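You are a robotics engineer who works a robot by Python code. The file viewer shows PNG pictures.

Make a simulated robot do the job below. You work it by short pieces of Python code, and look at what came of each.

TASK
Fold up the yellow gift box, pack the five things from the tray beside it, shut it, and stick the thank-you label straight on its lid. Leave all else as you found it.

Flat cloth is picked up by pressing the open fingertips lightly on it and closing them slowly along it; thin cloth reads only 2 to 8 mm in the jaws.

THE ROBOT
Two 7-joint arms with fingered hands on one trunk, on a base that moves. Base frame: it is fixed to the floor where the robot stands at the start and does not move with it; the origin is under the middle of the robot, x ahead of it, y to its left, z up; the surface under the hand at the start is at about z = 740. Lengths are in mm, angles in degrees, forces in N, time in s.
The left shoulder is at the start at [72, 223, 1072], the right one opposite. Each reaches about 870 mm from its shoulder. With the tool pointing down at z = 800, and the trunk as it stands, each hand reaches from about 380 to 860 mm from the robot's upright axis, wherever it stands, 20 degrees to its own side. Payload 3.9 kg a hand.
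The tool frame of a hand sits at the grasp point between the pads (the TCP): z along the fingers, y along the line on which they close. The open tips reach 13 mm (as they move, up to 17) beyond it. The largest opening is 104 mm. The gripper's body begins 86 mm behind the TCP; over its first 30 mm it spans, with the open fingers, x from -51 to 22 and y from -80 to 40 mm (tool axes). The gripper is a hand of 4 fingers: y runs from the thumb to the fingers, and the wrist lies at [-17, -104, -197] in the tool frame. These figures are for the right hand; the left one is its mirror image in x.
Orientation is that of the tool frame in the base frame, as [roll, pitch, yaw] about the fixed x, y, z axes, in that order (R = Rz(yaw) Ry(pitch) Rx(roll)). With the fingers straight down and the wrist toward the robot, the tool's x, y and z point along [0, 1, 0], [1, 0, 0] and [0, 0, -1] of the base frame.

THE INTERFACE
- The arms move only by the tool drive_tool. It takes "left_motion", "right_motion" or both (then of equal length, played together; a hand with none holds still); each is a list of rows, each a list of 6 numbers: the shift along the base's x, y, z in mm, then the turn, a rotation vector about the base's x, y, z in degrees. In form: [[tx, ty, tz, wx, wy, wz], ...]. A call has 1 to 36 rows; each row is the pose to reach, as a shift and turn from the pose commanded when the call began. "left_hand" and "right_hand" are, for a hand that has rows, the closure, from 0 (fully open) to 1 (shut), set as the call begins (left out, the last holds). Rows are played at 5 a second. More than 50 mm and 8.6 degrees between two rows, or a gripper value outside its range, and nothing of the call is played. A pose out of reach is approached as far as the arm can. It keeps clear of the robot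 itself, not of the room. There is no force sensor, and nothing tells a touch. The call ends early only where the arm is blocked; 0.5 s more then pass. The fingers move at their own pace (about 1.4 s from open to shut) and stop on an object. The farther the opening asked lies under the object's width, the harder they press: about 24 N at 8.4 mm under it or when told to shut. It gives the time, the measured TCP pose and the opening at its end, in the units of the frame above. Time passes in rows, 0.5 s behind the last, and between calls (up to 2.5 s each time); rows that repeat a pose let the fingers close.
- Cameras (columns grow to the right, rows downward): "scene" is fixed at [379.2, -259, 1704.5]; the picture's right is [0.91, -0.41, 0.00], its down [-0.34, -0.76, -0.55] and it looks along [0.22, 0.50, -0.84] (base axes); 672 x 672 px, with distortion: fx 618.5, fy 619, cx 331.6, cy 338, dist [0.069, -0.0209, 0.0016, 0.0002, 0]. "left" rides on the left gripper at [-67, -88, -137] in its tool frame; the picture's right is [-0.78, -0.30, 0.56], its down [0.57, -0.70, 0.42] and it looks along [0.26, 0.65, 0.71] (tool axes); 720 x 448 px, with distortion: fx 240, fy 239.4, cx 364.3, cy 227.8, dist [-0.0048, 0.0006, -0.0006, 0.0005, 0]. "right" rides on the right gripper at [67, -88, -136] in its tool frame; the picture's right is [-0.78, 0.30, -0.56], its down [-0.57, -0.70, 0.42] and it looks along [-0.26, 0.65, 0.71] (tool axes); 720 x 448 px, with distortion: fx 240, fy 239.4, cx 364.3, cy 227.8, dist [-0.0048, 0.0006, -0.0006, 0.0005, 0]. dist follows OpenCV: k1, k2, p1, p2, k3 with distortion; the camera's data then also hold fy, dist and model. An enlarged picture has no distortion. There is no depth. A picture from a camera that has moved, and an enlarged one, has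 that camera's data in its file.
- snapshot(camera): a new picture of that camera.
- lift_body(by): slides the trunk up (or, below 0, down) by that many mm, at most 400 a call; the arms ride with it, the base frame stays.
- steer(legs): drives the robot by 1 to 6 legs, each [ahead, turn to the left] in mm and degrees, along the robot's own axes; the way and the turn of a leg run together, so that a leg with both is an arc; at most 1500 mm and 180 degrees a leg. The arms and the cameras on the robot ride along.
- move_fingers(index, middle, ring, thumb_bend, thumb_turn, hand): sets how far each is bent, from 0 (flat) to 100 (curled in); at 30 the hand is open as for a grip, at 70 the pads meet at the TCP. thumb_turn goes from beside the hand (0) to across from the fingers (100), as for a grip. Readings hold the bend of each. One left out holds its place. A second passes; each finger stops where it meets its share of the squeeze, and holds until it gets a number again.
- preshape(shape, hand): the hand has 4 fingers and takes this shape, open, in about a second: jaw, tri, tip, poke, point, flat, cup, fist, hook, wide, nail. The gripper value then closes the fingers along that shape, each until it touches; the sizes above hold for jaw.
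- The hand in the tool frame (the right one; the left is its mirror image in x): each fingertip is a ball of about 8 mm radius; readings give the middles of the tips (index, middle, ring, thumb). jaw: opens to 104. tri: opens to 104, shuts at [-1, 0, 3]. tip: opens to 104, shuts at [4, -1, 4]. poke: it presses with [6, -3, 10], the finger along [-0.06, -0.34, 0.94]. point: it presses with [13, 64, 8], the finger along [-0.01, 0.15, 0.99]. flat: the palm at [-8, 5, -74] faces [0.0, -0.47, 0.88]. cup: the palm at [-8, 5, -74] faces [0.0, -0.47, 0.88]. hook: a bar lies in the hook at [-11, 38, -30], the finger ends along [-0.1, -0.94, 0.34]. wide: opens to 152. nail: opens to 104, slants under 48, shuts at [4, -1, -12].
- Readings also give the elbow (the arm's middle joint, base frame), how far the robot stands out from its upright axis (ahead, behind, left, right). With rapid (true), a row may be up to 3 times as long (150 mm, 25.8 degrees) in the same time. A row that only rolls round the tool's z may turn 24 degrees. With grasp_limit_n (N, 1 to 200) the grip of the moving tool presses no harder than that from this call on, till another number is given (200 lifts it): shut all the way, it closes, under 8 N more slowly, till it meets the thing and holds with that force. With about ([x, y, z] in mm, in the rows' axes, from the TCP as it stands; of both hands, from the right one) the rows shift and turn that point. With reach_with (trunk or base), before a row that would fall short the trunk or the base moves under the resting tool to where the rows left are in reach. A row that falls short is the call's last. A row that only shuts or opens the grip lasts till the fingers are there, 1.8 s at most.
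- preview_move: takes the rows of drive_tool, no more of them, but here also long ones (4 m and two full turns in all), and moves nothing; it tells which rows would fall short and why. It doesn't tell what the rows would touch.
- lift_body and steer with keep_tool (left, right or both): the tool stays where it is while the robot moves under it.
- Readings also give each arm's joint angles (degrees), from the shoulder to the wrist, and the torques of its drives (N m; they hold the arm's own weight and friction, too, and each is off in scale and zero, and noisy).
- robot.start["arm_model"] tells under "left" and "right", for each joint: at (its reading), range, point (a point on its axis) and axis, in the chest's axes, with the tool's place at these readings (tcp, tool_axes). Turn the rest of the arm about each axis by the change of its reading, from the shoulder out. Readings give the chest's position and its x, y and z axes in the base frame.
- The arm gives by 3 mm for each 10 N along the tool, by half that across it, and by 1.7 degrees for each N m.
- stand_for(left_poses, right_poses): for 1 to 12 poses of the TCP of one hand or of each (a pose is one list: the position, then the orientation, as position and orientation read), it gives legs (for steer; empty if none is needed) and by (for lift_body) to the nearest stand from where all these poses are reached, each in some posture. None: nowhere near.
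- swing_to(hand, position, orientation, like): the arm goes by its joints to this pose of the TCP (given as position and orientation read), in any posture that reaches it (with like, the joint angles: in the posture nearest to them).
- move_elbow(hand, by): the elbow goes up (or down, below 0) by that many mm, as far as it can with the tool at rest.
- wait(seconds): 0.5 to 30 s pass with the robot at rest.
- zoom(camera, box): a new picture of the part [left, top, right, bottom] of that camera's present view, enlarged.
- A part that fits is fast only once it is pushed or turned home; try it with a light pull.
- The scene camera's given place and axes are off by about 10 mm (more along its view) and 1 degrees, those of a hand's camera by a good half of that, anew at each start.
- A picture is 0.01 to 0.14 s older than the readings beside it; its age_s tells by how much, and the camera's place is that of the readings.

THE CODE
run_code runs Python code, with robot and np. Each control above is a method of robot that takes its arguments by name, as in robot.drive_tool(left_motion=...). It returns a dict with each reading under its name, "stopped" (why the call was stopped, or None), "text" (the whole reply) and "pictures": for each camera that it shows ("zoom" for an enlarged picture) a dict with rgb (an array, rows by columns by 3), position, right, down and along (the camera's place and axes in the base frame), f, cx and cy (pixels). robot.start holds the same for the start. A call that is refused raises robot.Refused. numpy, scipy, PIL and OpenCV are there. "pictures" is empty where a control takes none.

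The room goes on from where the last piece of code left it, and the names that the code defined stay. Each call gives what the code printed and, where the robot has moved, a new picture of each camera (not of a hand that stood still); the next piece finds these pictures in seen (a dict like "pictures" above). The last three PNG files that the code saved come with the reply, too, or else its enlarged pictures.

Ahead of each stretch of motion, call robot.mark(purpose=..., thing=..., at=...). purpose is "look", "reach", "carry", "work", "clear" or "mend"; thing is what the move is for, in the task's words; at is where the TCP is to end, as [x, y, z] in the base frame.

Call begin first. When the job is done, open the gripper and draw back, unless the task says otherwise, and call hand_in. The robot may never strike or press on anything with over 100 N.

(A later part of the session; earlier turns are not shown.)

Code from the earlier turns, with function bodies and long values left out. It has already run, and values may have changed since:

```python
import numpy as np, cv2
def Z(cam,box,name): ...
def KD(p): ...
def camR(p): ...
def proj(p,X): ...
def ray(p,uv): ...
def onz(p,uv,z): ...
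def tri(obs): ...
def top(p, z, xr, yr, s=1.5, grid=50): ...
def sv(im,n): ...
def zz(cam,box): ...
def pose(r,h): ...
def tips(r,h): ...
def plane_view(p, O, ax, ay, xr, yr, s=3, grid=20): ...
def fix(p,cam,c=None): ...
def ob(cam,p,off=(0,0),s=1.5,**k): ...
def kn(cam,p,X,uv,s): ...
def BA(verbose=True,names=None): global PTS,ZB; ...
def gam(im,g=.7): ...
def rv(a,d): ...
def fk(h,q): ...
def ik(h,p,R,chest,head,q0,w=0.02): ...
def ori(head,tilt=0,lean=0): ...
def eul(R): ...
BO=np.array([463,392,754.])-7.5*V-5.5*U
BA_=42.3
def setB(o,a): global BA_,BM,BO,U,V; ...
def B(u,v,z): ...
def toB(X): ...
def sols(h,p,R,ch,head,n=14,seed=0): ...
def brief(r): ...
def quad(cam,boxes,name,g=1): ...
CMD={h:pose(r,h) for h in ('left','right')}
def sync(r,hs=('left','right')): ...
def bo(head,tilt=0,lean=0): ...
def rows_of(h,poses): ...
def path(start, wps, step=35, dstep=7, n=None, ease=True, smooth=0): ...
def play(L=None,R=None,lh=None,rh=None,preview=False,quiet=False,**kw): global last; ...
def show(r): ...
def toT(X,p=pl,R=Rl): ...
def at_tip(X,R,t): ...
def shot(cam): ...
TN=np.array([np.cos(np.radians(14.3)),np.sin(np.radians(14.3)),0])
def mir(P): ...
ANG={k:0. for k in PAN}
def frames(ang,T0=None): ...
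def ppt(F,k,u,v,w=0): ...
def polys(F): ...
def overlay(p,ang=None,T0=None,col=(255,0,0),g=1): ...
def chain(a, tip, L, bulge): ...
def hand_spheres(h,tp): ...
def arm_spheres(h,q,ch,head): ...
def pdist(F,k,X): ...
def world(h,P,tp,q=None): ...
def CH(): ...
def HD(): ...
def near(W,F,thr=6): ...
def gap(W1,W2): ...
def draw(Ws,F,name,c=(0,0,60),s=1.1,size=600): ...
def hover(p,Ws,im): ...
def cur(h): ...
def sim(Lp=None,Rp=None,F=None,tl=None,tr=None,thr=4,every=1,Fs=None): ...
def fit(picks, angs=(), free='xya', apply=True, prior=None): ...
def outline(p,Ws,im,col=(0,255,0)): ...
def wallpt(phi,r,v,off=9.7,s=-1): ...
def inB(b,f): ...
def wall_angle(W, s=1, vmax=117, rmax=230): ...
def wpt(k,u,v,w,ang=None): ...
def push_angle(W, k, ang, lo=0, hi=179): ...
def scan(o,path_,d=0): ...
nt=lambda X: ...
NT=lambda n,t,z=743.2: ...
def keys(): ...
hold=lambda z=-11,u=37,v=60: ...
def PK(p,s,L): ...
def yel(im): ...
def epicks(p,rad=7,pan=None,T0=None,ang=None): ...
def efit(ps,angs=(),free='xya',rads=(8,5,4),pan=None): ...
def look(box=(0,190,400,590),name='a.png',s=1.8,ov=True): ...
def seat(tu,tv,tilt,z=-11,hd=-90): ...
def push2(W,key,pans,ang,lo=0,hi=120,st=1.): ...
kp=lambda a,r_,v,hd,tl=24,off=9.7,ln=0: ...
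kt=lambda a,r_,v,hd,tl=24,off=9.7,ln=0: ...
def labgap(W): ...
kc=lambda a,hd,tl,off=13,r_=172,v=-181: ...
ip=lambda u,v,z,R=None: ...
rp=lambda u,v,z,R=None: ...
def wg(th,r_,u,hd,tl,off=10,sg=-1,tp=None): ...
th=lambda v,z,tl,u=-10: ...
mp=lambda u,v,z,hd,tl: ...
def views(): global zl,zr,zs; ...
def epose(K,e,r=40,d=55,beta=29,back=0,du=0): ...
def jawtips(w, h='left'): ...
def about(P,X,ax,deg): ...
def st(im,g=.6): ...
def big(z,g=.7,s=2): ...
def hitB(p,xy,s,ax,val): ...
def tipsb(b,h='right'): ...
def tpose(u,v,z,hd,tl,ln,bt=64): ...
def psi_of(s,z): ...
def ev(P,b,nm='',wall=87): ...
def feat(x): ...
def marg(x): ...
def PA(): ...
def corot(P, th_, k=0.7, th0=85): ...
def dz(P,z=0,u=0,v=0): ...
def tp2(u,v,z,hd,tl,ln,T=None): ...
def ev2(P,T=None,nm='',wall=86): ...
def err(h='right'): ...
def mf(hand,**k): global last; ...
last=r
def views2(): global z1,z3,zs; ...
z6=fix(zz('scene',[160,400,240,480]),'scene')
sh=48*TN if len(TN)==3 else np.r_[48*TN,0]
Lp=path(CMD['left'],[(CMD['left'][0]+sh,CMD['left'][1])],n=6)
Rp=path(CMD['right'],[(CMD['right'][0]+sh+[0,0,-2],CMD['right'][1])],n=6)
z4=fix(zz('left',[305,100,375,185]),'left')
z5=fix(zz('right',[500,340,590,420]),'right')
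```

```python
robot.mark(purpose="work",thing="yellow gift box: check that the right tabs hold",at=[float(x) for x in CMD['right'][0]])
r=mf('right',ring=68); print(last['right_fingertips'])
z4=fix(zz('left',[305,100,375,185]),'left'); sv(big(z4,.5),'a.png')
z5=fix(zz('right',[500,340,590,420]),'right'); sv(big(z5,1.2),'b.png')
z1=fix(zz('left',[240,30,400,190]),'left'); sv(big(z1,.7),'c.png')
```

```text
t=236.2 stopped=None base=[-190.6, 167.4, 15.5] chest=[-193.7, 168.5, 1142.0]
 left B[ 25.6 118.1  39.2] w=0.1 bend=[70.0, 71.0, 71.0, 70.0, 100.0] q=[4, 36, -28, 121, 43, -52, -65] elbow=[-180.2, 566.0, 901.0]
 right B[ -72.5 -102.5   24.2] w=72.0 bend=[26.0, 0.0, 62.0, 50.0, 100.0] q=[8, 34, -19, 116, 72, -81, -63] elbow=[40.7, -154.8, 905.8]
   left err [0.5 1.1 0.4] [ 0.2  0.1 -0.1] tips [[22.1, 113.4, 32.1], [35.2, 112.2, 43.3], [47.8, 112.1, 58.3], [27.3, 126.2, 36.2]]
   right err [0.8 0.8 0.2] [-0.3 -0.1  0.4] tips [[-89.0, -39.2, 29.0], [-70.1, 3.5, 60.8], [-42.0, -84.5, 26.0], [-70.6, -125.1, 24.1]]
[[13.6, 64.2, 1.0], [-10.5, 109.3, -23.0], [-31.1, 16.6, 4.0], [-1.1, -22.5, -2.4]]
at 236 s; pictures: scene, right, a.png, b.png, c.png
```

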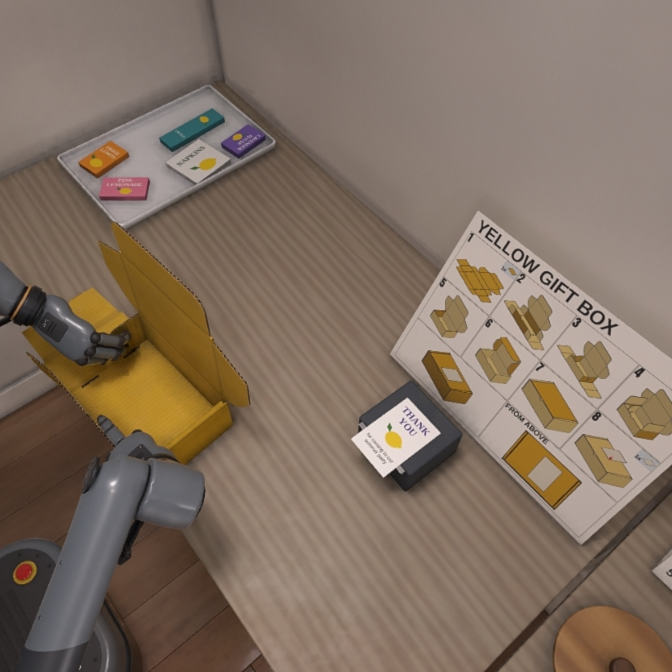

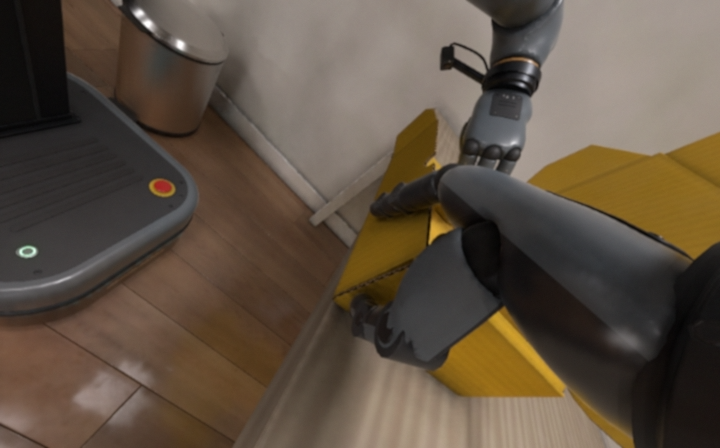

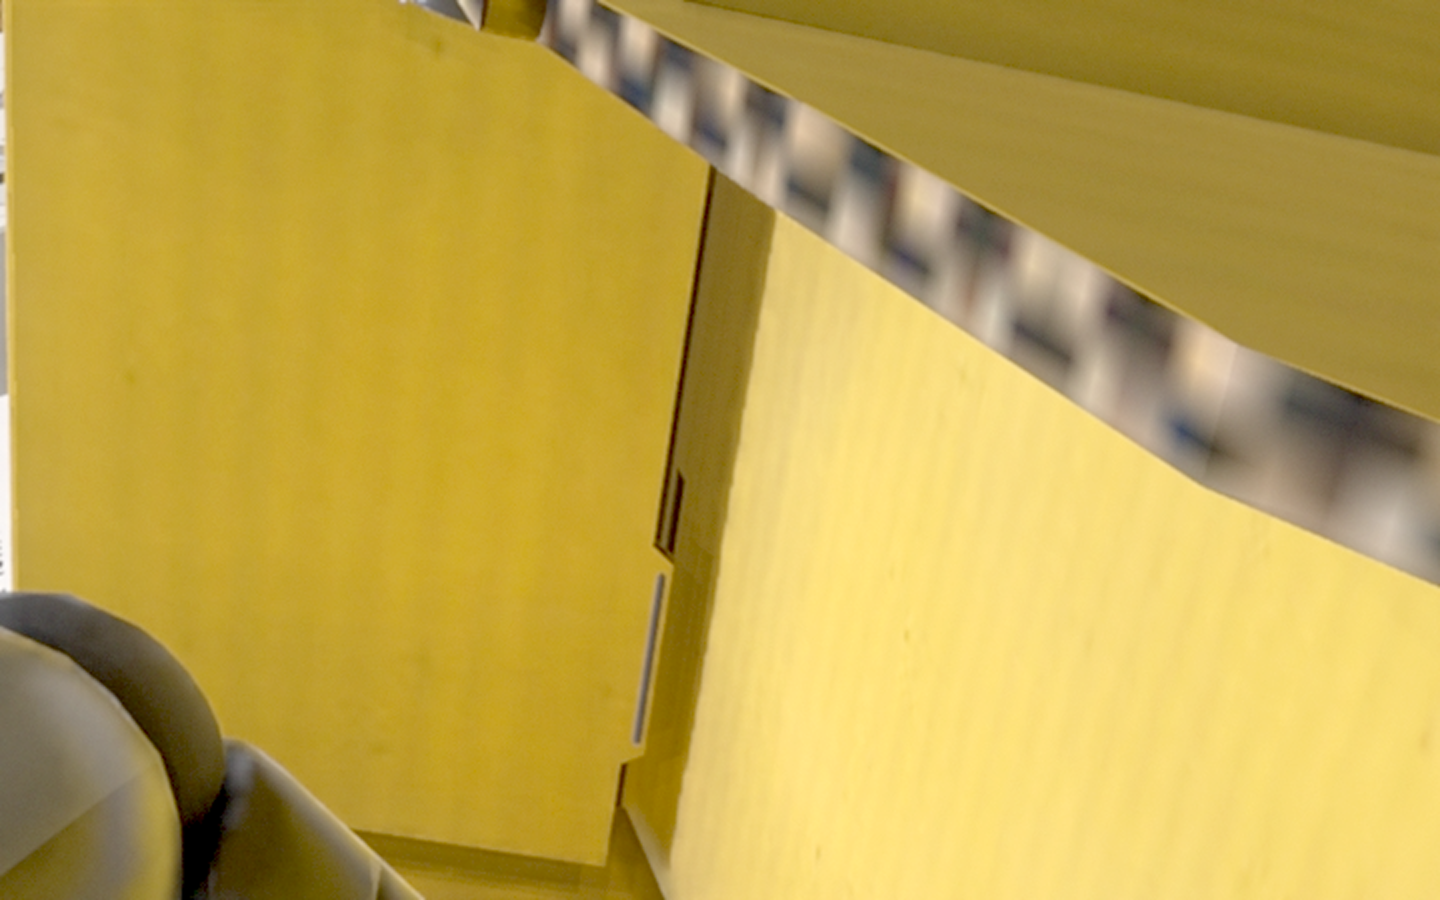

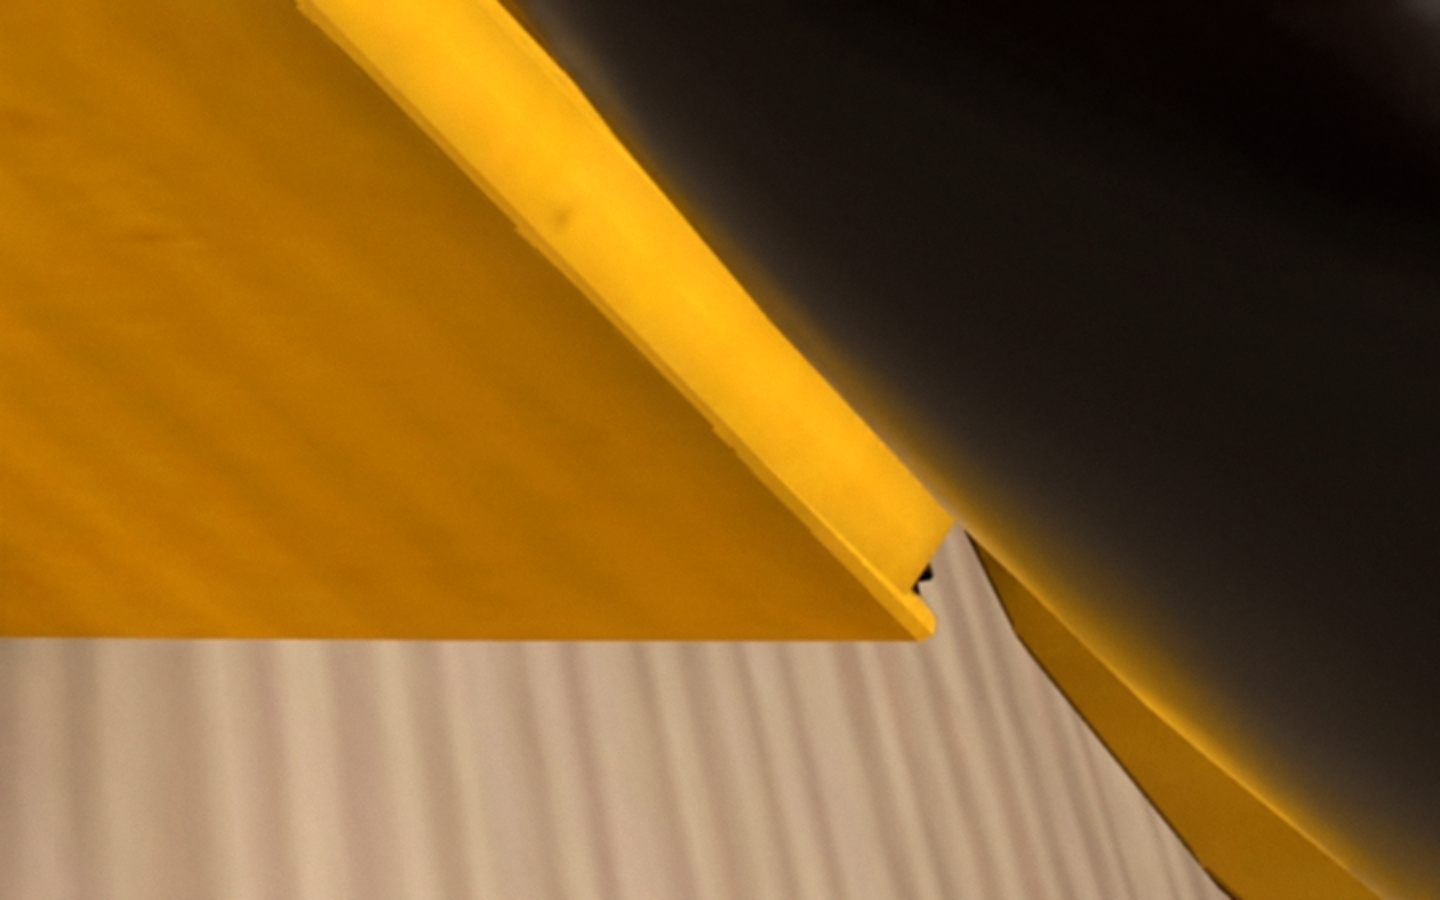

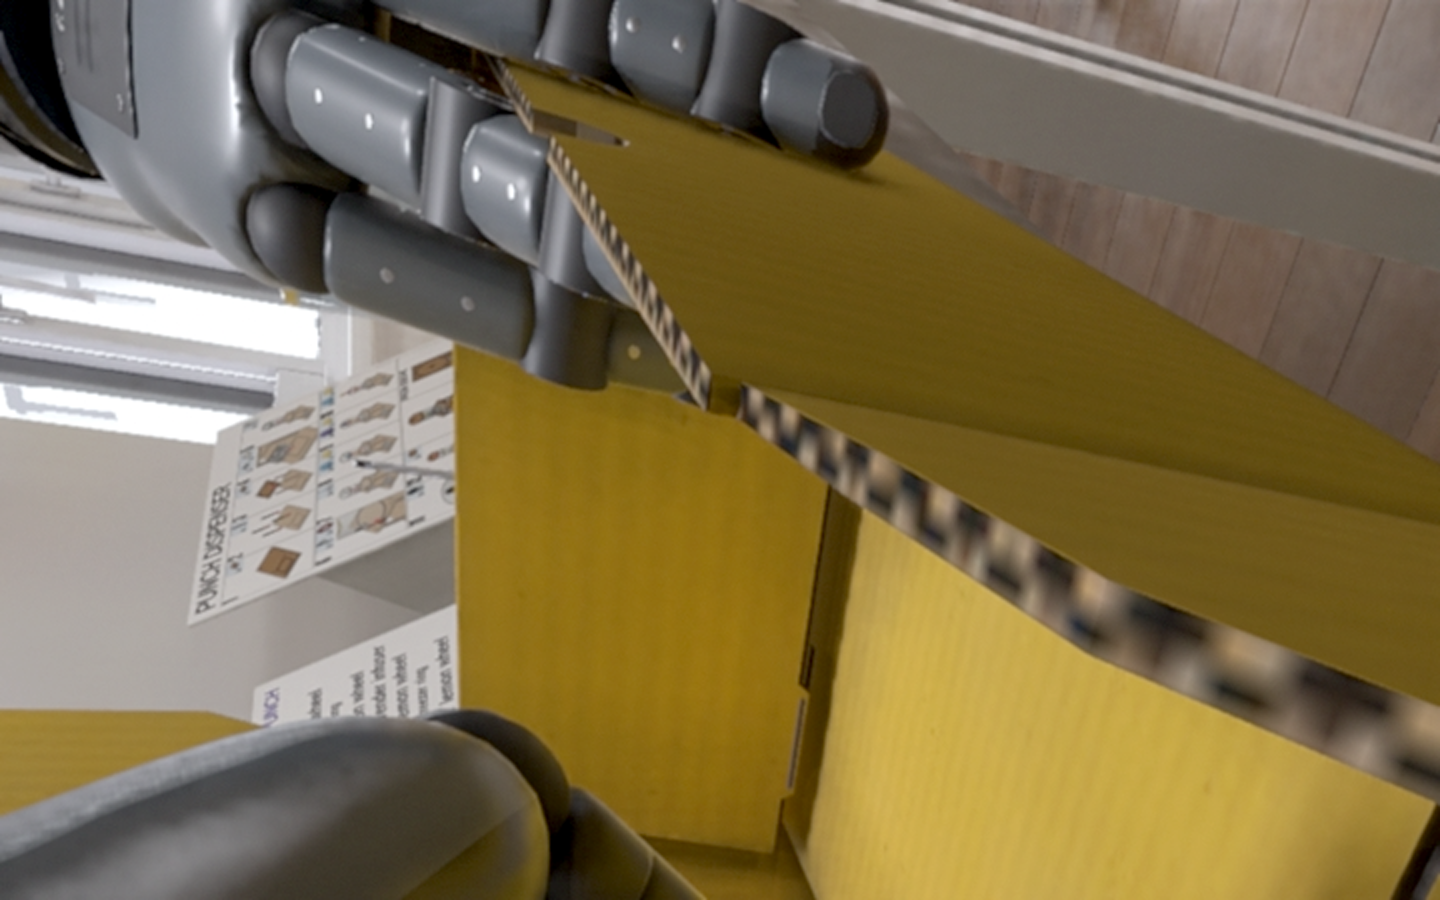

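```python
robot.mark(purpose="work",thing="yellow gift box: hold the right inner flap against the wall",at=[float(x) for x in CMD['right'][0]])
Lk=about(CMD['left'],B(79,0,-1),-BM[:,1],3.0)
r=play(path(CMD['left'],[Lk],n=2),path(CMD['right'],[dz(CMD['right'],4,0,-1)],n=2))
for k in range(3):
    r=mf('right',ring=84); T=np.array(last['right_fingertips']); print(T.tolist())
    if T[2,1]-T[3,1]<25.5: break
ANG.update(K=89,lid=0,F=89,sR=90,pR=60,iR=120)
z4=fix(zz('left',[305,100,375,185]),'left'); sv(big(z4,.5),'a.png')
z3=fix(zz('right',[300,200,590,440]),'right'); sv(big(z3,.8),'b.png')
zs=look((0,200,380,580),'c.png',s=1.5)
```

```text
t=237.2 stopped=None base=[-190.6, 167.4, 15.5] chest=[-193.5, 168.8, 1142.1]
 left B[ 23.4 118.6  37.3] w=0.1 bend=[70.0, 71.0, 71.0, 70.0, 100.0] q=[2, 36, -28, 121, 40, -49, -66] elbow=[-193.6, 562.9, 897.9]
 right B[ -74.4 -105.1   29. ] w=70.6 bend=[27.0, 0.0, 62.0, 50.0, 100.0] q=[8, 34, -19, 116, 73, -82, -63] elbow=[42.0, -150.8, 904.5]
   left err [0.3 1.6 1.4] [-0.   0.2  0.1] tips [[20.3, 113.8, 30.1], [32.8, 112.8, 41.9], [44.6, 112.7, 57.5], [25.3, 126.7, 34.4]]
   right err [-1.1 -0.8  1. ] [-0.3 -0.1  0.4] tips [[-90.3, -43.2, 33.4], [-72.0, 0.9, 65.6], [-43.4, -88.9, 30.7], [-73.4, -125.8, 30.1]]
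t=238.2 stopped=None base=[-190.6, 167.4, 15.5] chest=[-193.6, 168.5, 1142.1]
 left B[ 23.7 118.8  37.3] w=0.1 bend=[70.0, 71.0, 71.0, 70.0, 100.0] q=[2, 36, -28, 121, 40, -49, -66] elbow=[-192.3, 562.8, 900.1]
 right B[ -73.9 -106.4   26.7] w=62.1 bend=[30.0, 2.0, 69.0, 50.0, 100.0] q=[9, 34, -19, 116, 73, -82, -63] elbow=[42.0, -150.8, 904.5]
   left err [0.6 1.8 1.4] [-0.   0.2  0.1] tips [[21.1, 113.0, 29.9], [33.1, 113.0, 41.9], [44.8, 113.1, 57.6], [25.6, 126.9, 34.4]]
   right err [-0.6 -2.1 -1.3] [-0.3 -0.   0.7] tips [[-88.1, -47.3, 29.3], [-69.8, -6.6, 54.2], [-45.0, -96.3, 29.9], [-74.7, -124.7, 30.2]]
[[11.5, 59.6, 2.9], [-11.3, 101.9, -14.5], [-29.4, 8.8, 1.4], [1.1, -17.7, -5.8]]
t=239.1 stopped=None base=[-190.6, 167.4, 15.5] chest=[-193.6, 168.8, 1142.1]
 left B[ 23.4 120.3  36.9] w=0.1 bend=[70.0, 71.0, 71.0, 70.0, 100.0] q=[1, 36, -28, 121, 40, -49, -66] elbow=[-197.1, 562.2, 898.3]
 right B[ -74.1 -106.3   26.6] w=58.4 bend=[32.0, 0.0, 71.0, 98.0, 100.0] q=[8, 34, -19, 116, 73, -82, -63] elbow=[42.0, -150.8, 904.5]
   left err [0.3 3.3 1. ] [-0.1  0.1  0.1] tips [[20.8, 114.5, 29.5], [32.8, 114.5, 41.5], [44.2, 116.1, 58.2], [25.3, 128.4, 34.0]]
   right err [-0.8 -2.  -1.4] [-0.2  0.1  0.5] tips [[-88.4, -50.3, 28.1], [-70.3, -2.2, 60.2], [-44.6, -100.6, 31.4], [-73.8, -122.9, 33.9]]
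[[12.0, 56.4, 3.7], [-11.5, 107.0, -19.9], [-30.0, 4.7, -0.7], [-0.6, -15.6, -9.2]]
at 239 s; pictures: scene, right, left, a.png, b.png, c.png
```

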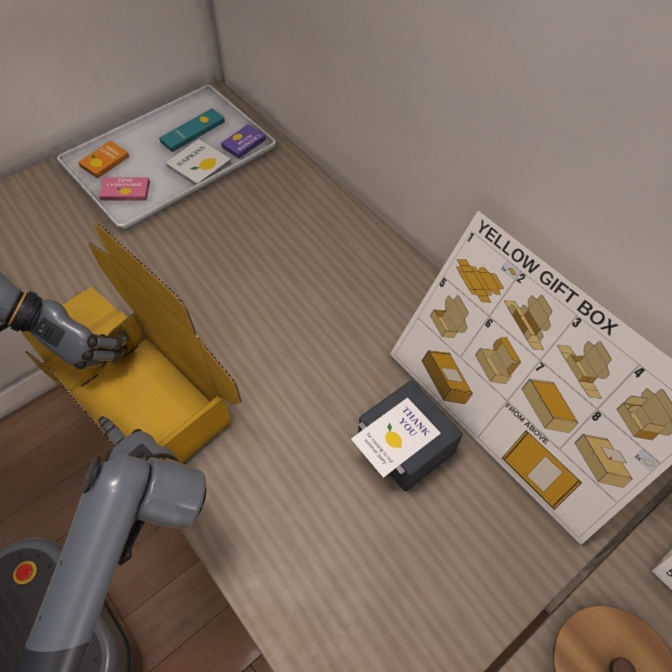

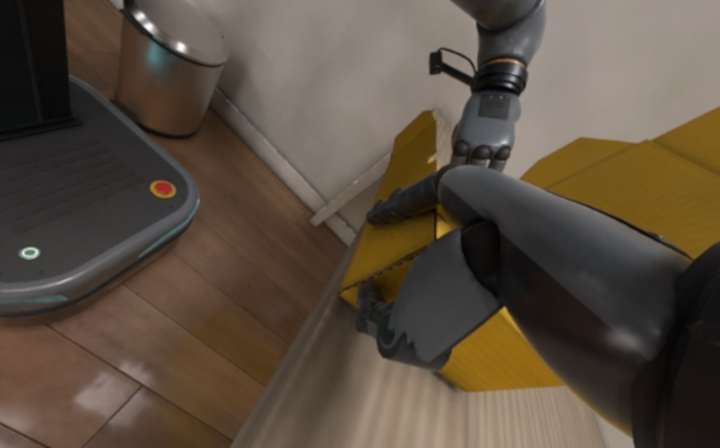

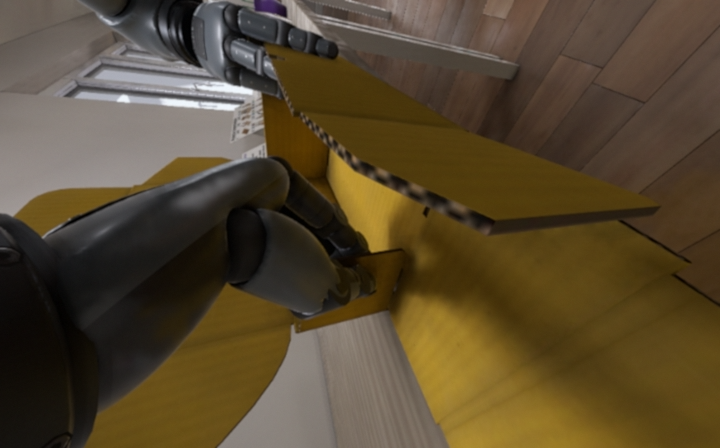

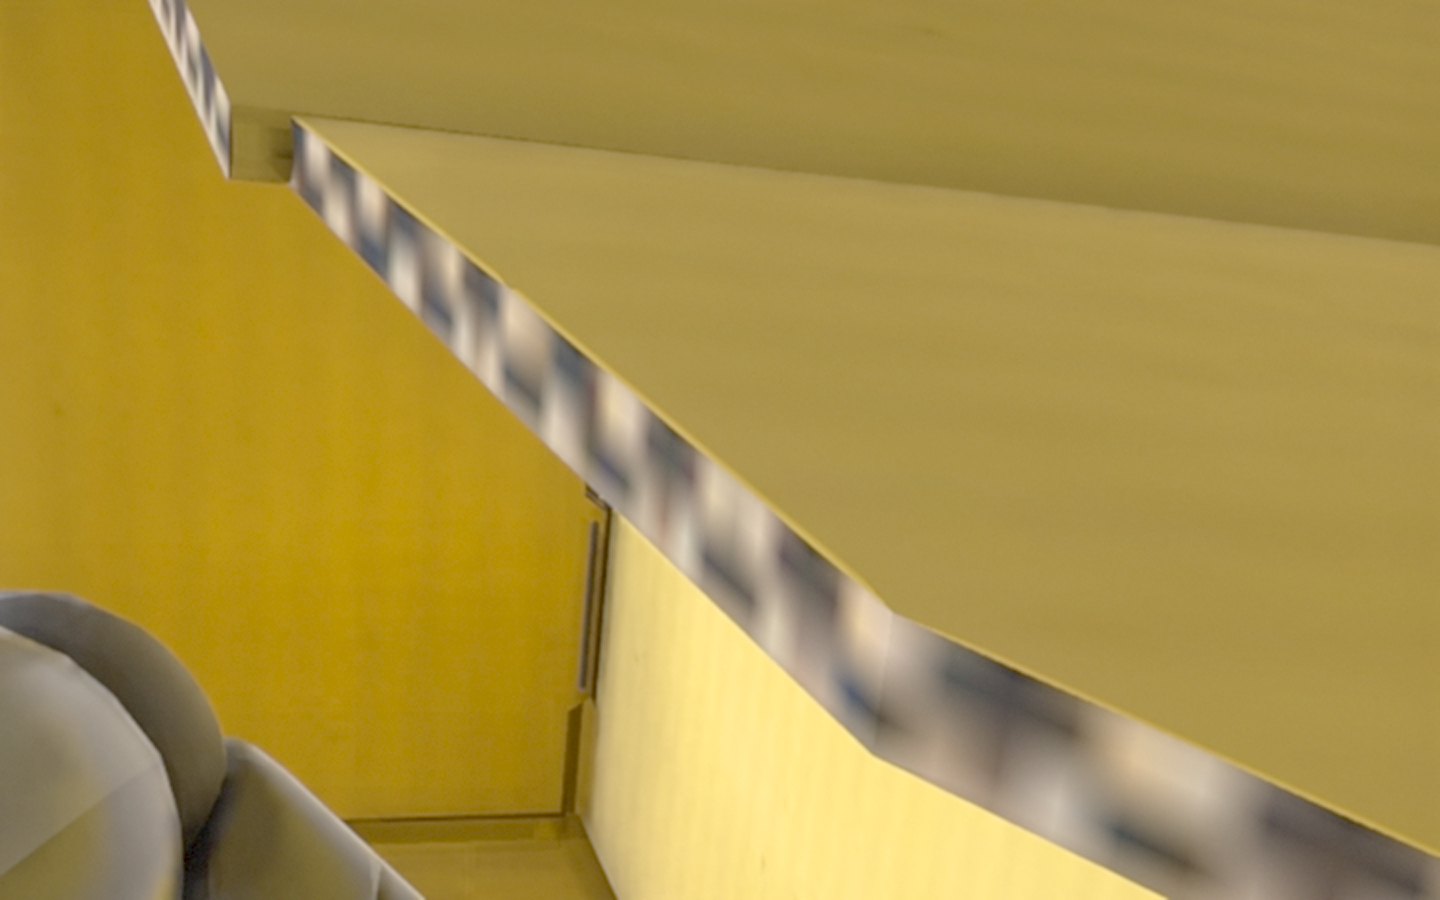

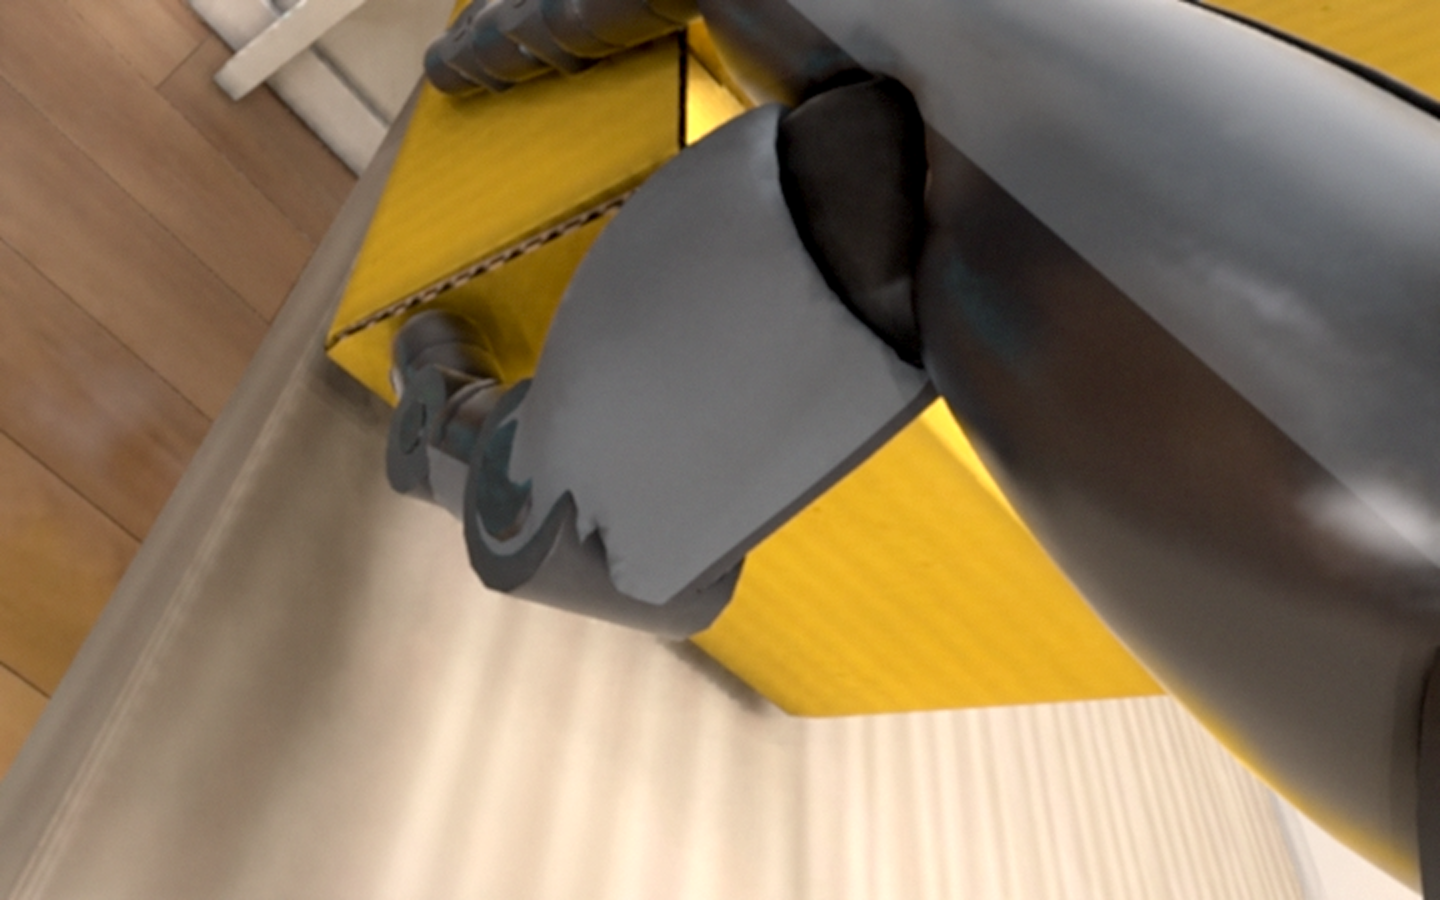

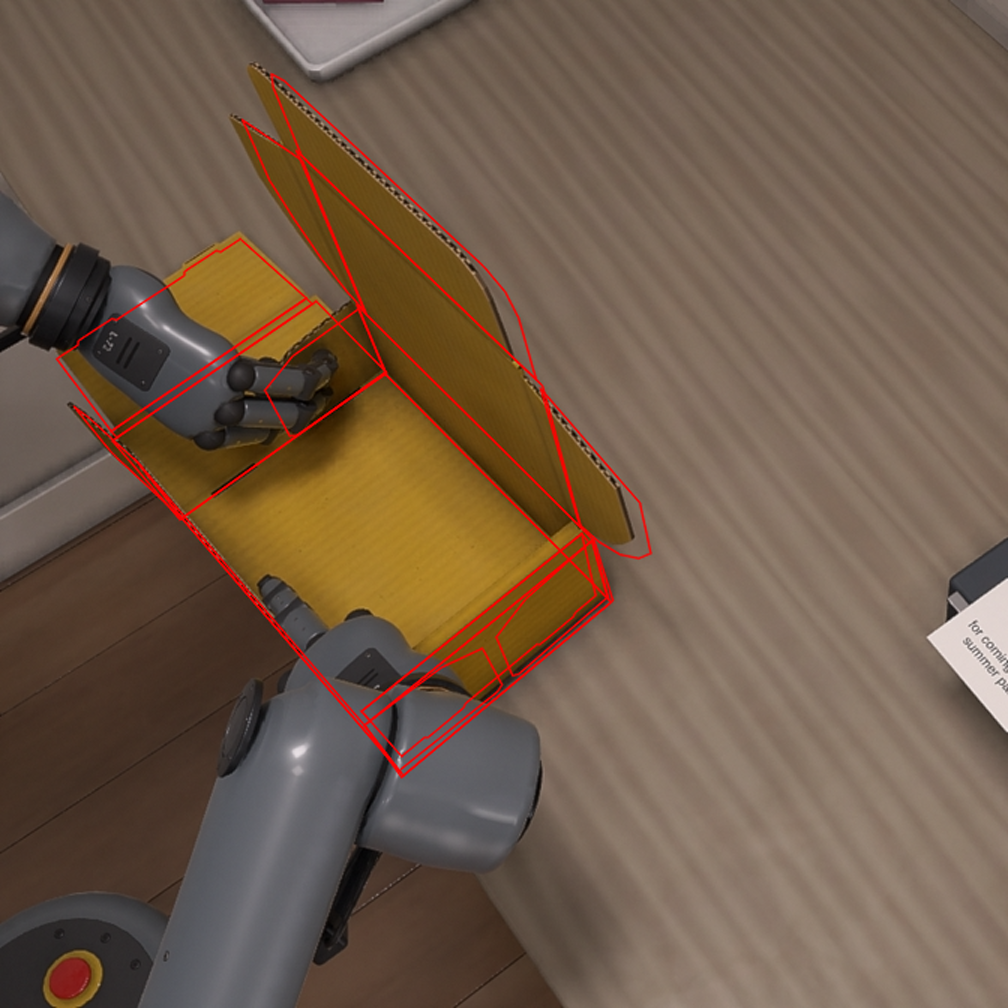

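```python
setB(B(-0.5,5,0),BA_-0.3); ANG.update(K=90)
z3w=fix(zz('right',[280,60,720,440]),'right')
efit([zs],angs=('K',),free='xyar',rads=(7,5,3),pan=['K','lid','tuck','dL','dR','iL','sL','sR'])
show(last)
zs=look((0,200,380,580),'c.png',s=1.5)
sv(cv2.resize(overlay(z3,g=.7),None,fx=2,fy=2),'b.png')
print(hitB(z3,(328,352),2,0,-80.4),hitB(z3,(790,715),2,0,80.4))
```

```text
n,t [377.1 224.2] head 5.9 zrp [ 0.  -0.2  0. ] {'K': 90.9} med res 0.74 {'K': 4, 'tuck': 23, 'dL': 12, 'dR': 7, 'iL': 15, 'sL': 4, 'sR': 12}
t=239.1 stopped=None base=[-190.6, 167.4, 15.5] chest=[-193.6, 168.8, 1142.1]
 left B[ 20.2 112.3  36.9] w=0.1 bend=[70.0, 71.0, 71.0, 70.0, 100.0] q=[1, 36, -28, 121, 40, -49, -66] elbow=[-197.1, 562.2, 898.3]
 right B[ -77.3 -114.2   26.6] w=58.4 bend=[32.0, 0.0, 71.0, 98.0, 100.0] q=[8, 34, -19, 116, 73, -82, -63] elbow=[42.0, -150.8, 904.5]
   left err [0.3 3.3 1. ] [-0.1  0.1  0.1] tips [[17.7, 106.6, 29.5], [29.6, 106.5, 41.5], [41.0, 108.1, 58.2], [22.1, 120.4, 34.0]]
   right err [-0.8 -2.  -1.4] [-0.2  0.1  0.5] tips [[-91.6, -58.2, 28.1], [-73.5, -10.1, 60.2], [-47.8, -108.6, 31.4], [-76.9, -130.8, 33.9]]
[ -80.4 -122.6    7.6] [  80.4 -122.7    6.6]
at 239 s; pictures: c.png, b.png
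```

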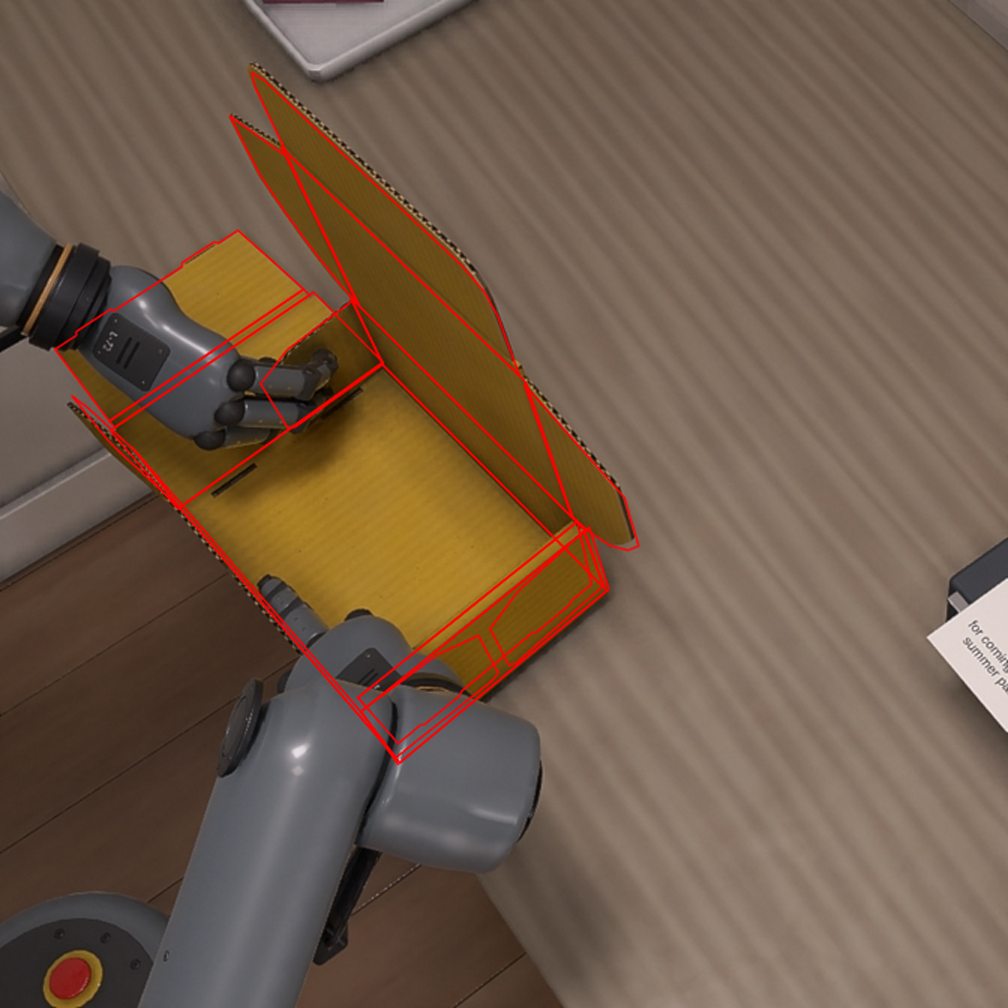

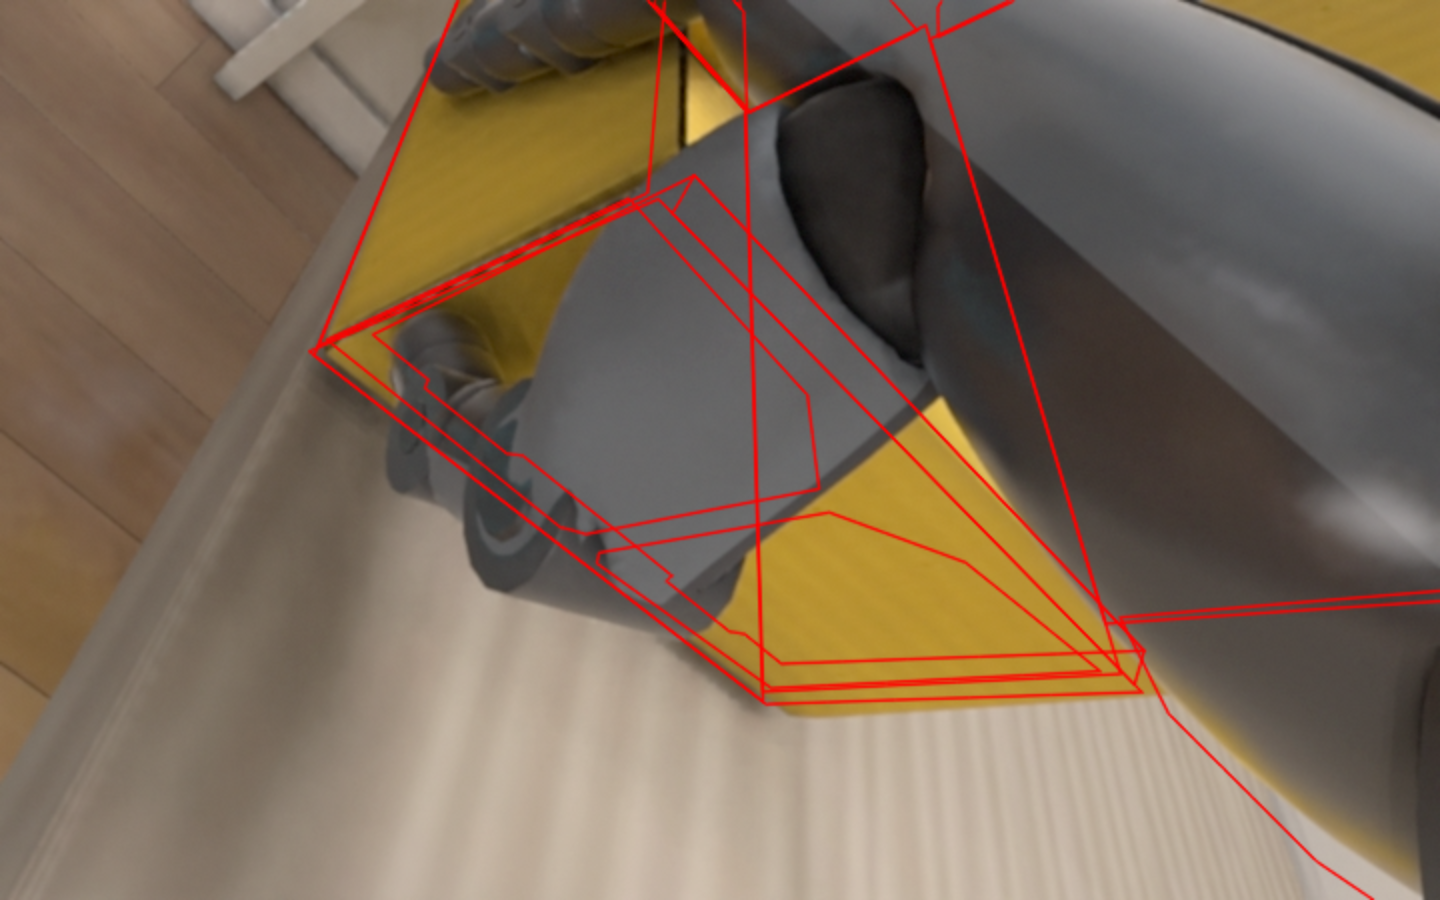

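```python
setB(B(-1.5,-1,0),BA_)
TH36=tipsb([56,56,56,56],'left')
def lmid(u,v,z,hd=-90,tl=0,ln=0,T=None): return at_tip(B(u,v,z),bo(hd,tl,ln),(TH36 if T is None else T)[1])
P0=CMD['left']; P1=(P0[0]-52*P0[1][:,2],P0[1])
Lp=[P0]+path(P0,[P1,lmid(10,40,128,-90,4,26),lmid(24,-90,120,-90,6,6),lmid(24,-116,103,-90,6,2)],step=32,dstep=7,smooth=0.7)
print(len(Lp))
Rp=path(CMD['right'],[dz(CMD['right'],-6.5)],n=3)
W=sim(Lp,Rp,F=frames(dict(ANG,K=88)),tl=TH36.tolist(),thr=10)
play(Lp,Rp,preview=True)
draw([W['left'],W['right']],frames(ANG),'a.png')
```

```text
12
0 gap (80.8, 'idxP', 'midT')  L {'eLB/thT': 9.7} R {'F/idxP': 2.3, 'F/idxM': -0.1, 'F/idxT': -0.4, 'F/midP': -0.3, 'F/midM': -0.8, 'F/midT': -0.1, 'F/thT': 2.8, 'eRF/ringT': 4.7, 'eRF/thT': 0.8, 'sR/ringT': 6.5, 'sR/thT': -2.0, 'iR/ringM': 9.3, 'iR/ringT': -1.6, 'iR/thT': 6.1}
1 gap (77.9, 'idxP', 'midT')  L {} R {'F/idxP': 2.3, 'F/idxM': -0.1, 'F/idxT': -0.3, 'F/midP': -1.0, 'F/midM': -1.0, 'F/midT': -0.1, 'F/thT': 2.8, 'eRF/ringT': 4.7, 'eRF/thT': 0.8, 'sR/ringT': 6.5, 'sR/thT': -2.0, 'iR/ringM': 9.3, 'iR/ringT': -1.6, 'iR/thT': 6.1}
2 gap (74.7, 'idxP', 'midT')  L {} R {'F/idxP': 2.4, 'F/idxM': -0.0, 'F/idxT': -0.3, 'F/midP': -1.2, 'F/midM': -1.2, 'F/midT': -0.2, 'F/thT': 2.8, 'eRF/ringT': 4.7, 'eRF/thT': 0.8, 'sR/ringT': 6.5, 'sR/thT': -2.0, 'pR/palm': 9.1, 'iR/ringM': 9.3, 'iR/ringT': -1.6, 'iR/thT': 6.1, 'iR/palm': 9.6}
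3 gap (74.8, 'idxM', 'midT')  L {} R {'F/idxP': 2.4, 'F/idxM': -0.0, 'F/idxT': -0.3, 'F/midP': -1.2, 'F/midM': -1.2, 'F/midT': -0.2, 'F/thT': 2.8, 'eRF/ringT': 4.7, 'eRF/thT': 0.8, 'sR/ringT': 6.5, 'sR/thT': -2.0, 'pR/palm': 9.1, 'iR/ringM': 9.3, 'iR/ringT': -1.6, 'iR/thT': 6.1, 'iR/palm': 9.6}
4 gap (76.7, 'idxM', 'midT')  L {} R {'F/idxP': 2.4, 'F/idxM': -0.0, 'F/idxT': -0.3, 'F/midP': -1.2, 'F/midM': -1.2, 'F/midT': -0.2, 'F/thT': 2.8, 'eRF/ringT': 4.7, 'eRF/thT': 0.8, 'sR/ringT': 6.5, 'sR/thT': -2.0, 'pR/palm': 9.1, 'iR/ringM': 9.3, 'iR/ringT': -1.6, 'iR/thT': 6.1, 'iR/palm': 9.6}
5 gap (81.0, 'idxM', 'midT')  L {} R {'F/idxP': 2.4, 'F/idxM': -0.0, 'F/idxT': -0.3, 'F/midP': -1.2, 'F/midM': -1.2, 'F/midT': -0.2, 'F/thT': 2.8, 'eRF/ringT': 4.7, 'eRF/thT': 0.8, 'sR/ringT': 6.5, 'sR/thT': -2.0, 'pR/palm': 9.1, 'iR/ringM': 9.3, 'iR/ringT': -1.6, 'iR/thT': 6.1, 'iR/palm': 9.6}
6 gap (74.4, 'idxT', 'midM')  L {} R {'F/idxP': 2.4, 'F/idxM': -0.0, 'F/idxT': -0.3, 'F/midP': -1.2, 'F/midM': -1.2, 'F/midT': -0.2, 'F/thT': 2.8, 'eRF/ringT': 4.7, 'eRF/thT': 0.8, 'sR/ringT': 6.5, 'sR/thT': -2.0, 'pR/palm': 9.1, 'iR/ringM': 9.3, 'iR/ringT': -1.6, 'iR/thT': 6.1, 'iR/palm': 9.6}
7 gap (64.2, 'idxM', 'ringP')  L {} R {'F/idxP': 2.4, 'F/idxM': -0.0, 'F/idxT': -0.3, 'F/midP': -1.2, 'F/midM': -1.2, 'F/midT': -0.2, 'F/thT': 2.8, 'eRF/ringT': 4.7, 'eRF/thT': 0.8, 'sR/ringT': 6.5, 'sR/thT': -2.0, 'pR/palm': 9.1, 'iR/ringM': 9.3, 'iR/ringT': -1.6, 'iR/thT': 6.1, 'iR/palm': 9.6}
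8 gap (45.2, 'idxM', 'ringP')  L {} R {'F/idxP': 2.4, 'F/idxM': -0.0, 'F/idxT': -0.3, 'F/midP': -1.2, 'F/midM': -1.2, 'F/midT': -0.2, 'F/thT': 2.8, 'eRF/ringT': 4.7, 'eRF/thT': 0.8, 'sR/ringT': 6.5, 'sR/thT': -2.0, 'pR/palm': 9.1, 'iR/ringM': 9.3, 'iR/ringT': -1.6, 'iR/thT': 6.1, 'iR/palm': 9.6}
9 gap (32.2, 'idxM', 'palm')  L {} R {'F/idxP': 2.4, 'F/idxM': -0.0, 'F/idxT': -0.3, 'F/midP': -1.2, 'F/midM': -1.2, 'F/midT': -0.2, 'F/thT': 2.8, 'eRF/ringT': 4.7, 'eRF/thT': 0.8, 'sR/ringT': 6.5, 'sR/thT': -2.0, 'pR/palm': 9.1, 'iR/ringM': 9.3, 'iR/ringT': -1.6, 'iR/thT': 6.1, 'iR/palm': 9.6}
10 gap (29.3, 'idxM', 'palm')  L {} R {'F/idxP': 2.4, 'F/idxM': -0.0, 'F/idxT': -0.3, 'F/midP': -1.2, 'F/midM': -1.2, 'F/midT': -0.2, 'F/thT': 2.8, 'eRF/ringT': 4.7, 'eRF/thT': 0.8, 'sR/ringT': 6.5, 'sR/thT': -2.0, 'pR/palm': 9.1, 'iR/ringM': 9.3, 'iR/ringT': -1.6, 'iR/thT': 6.1, 'iR/palm': 9.6}
11 gap (29.2, 'idxM', 'palm')  L {'pR/idxT': 6.3, 'pR/midT': 7.0, 'iR/idxT': 7.4, 'iR/midT': 8.1} R {'F/idxP': 2.4, 'F/idxM': -0.0, 'F/idxT': -0.3, 'F/midP': -1.2, 'F/midM': -1.2, 'F/midT': -0.2, 'F/thT': 2.8, 'eRF/ringT': 4.7, 'eRF/thT': 0.8, 'sR/ringT': 6.5, 'sR/thT': -2.0, 'pR/palm': 9.1, 'iR/ringM': 9.3, 'iR/ringT': -1.6, 'iR/thT': 6.1, 'iR/palm': 9.6}
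q {'left': array([ 37.3,  12.1, -33.6,  95.1,  56.4, -77.9, -32.8]), 'right': array([  8.2,  33.8, -19.3, 115.1,  72.6, -80.9, -63.4])}
every row is in reach
left fingertips at the last pose, as now bent (base frame): [[347.0, 222.0, 844.0], [363.0, 229.0, 845.0], [380.0, 238.0, 850.0], [348.0, 237.0, 843.0]]
right fingertips at the last pose, as now bent (base frame): [[245.0, 226.0, 766.0], [245.0, 277.0, 799.0], [303.0, 194.0, 769.0], [284.0, 163.0, 771.0]]
at 239 s; pictures: scene, a.png
```

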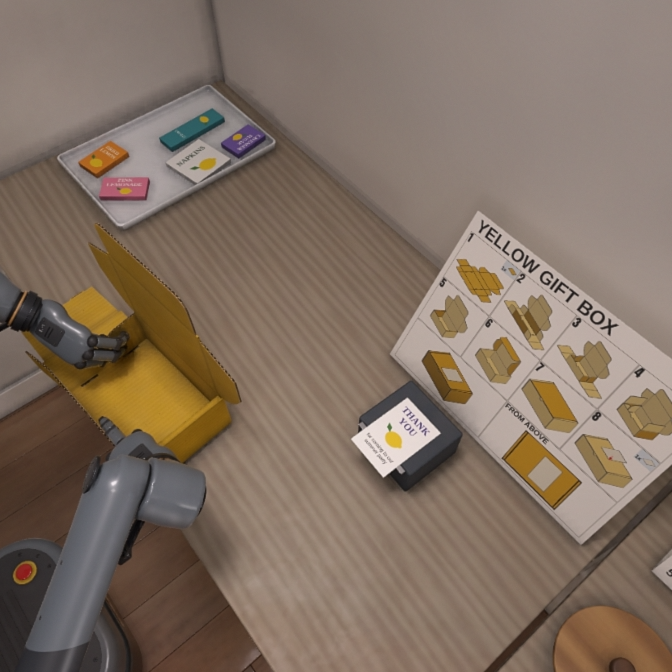

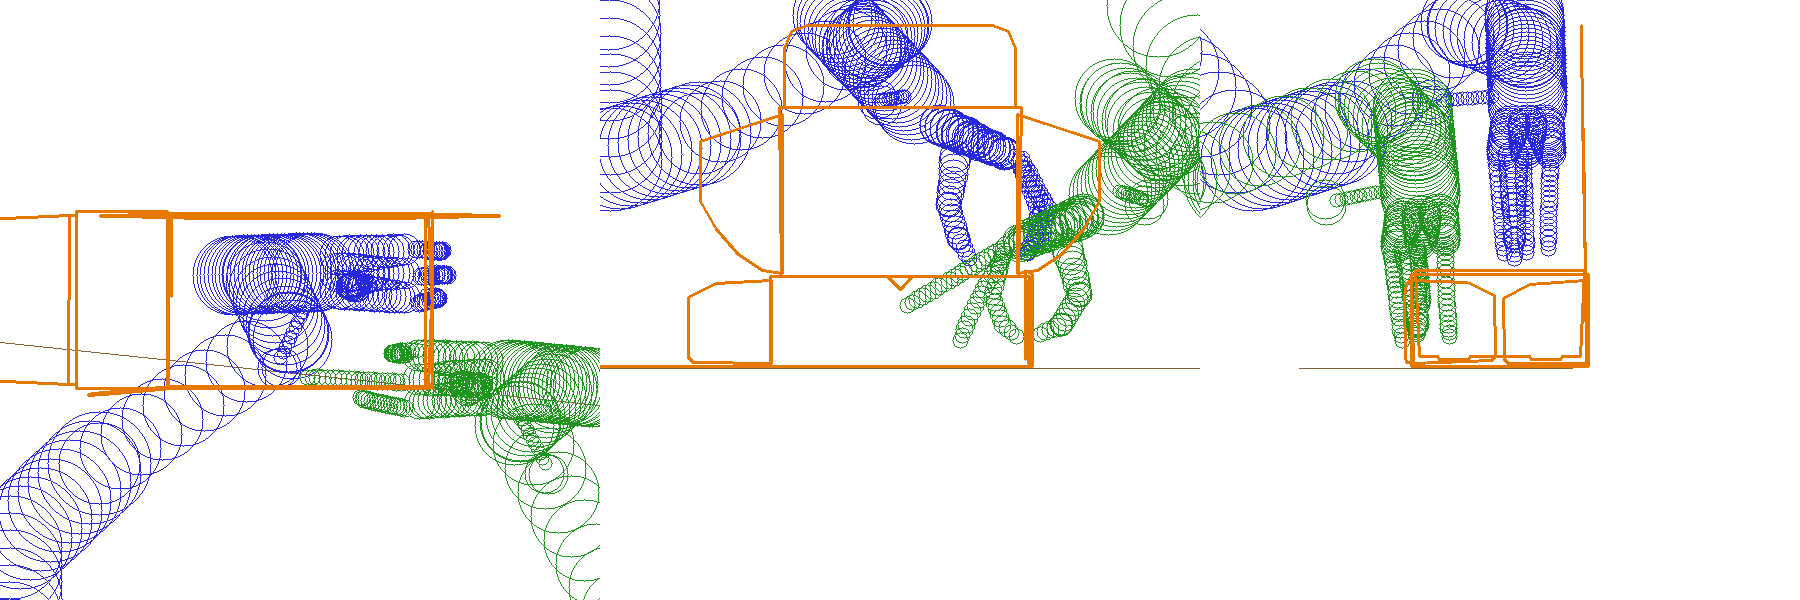

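```python
robot.mark(purpose="reach",thing="yellow gift box: spine of the right wall",at=[float(x) for x in Lp[-1][0]])
r=play([P0]+Lp,Rp,lh=0.76)
zl=fix(zz('left',[230,90,530,390]),'left'); sv(np.hstack([gam(zl['rgb'],.7),overlay(zl,g=.7)]),'a.png')
z3=fix(zz('right',[300,200,590,440]),'right'); sv(big(z3,.8),'b.png')
zs=look((0,200,380,580),'c.png',s=1.5)
```

```text
t=242.2 stopped=None base=[-190.6, 167.4, 15.5] chest=[-193.2, 168.8, 1141.7]
 left B[ 12.7 -90.  103.6] w=35.6 bend=[56.0, 56.0, 56.0, 57.0, 100.0] q=[38, 13, -34, 96, 57, -78, -33] elbow=[6.4, 481.0, 932.1]
 right B[ -75.1 -112.1   21.7] w=63.0 bend=[29.0, 0.0, 71.0, 99.0, 100.0] q=[8, 34, -19, 115, 73, -81, -64] elbow=[40.6, -154.2, 906.0]
   left err [-0.2 -0.2 -0.3] [ 0.3 -0.3 -0.2] tips [[4.1, -116.3, 101.6], [23.4, -116.7, 103.1], [45.6, -115.7, 107.3], [13.0, -63.2, 97.9]]
   right err [-0.2 -0.9  0.2] [-0.1 -0.   0.3] tips [[-90.8, -51.9, 25.7], [-73.5, -3.5, 64.0], [-45.7, -106.5, 26.6], [-75.9, -127.8, 28.0]]
at 242 s; pictures: scene, right, left, a.png, b.png, c.png
```

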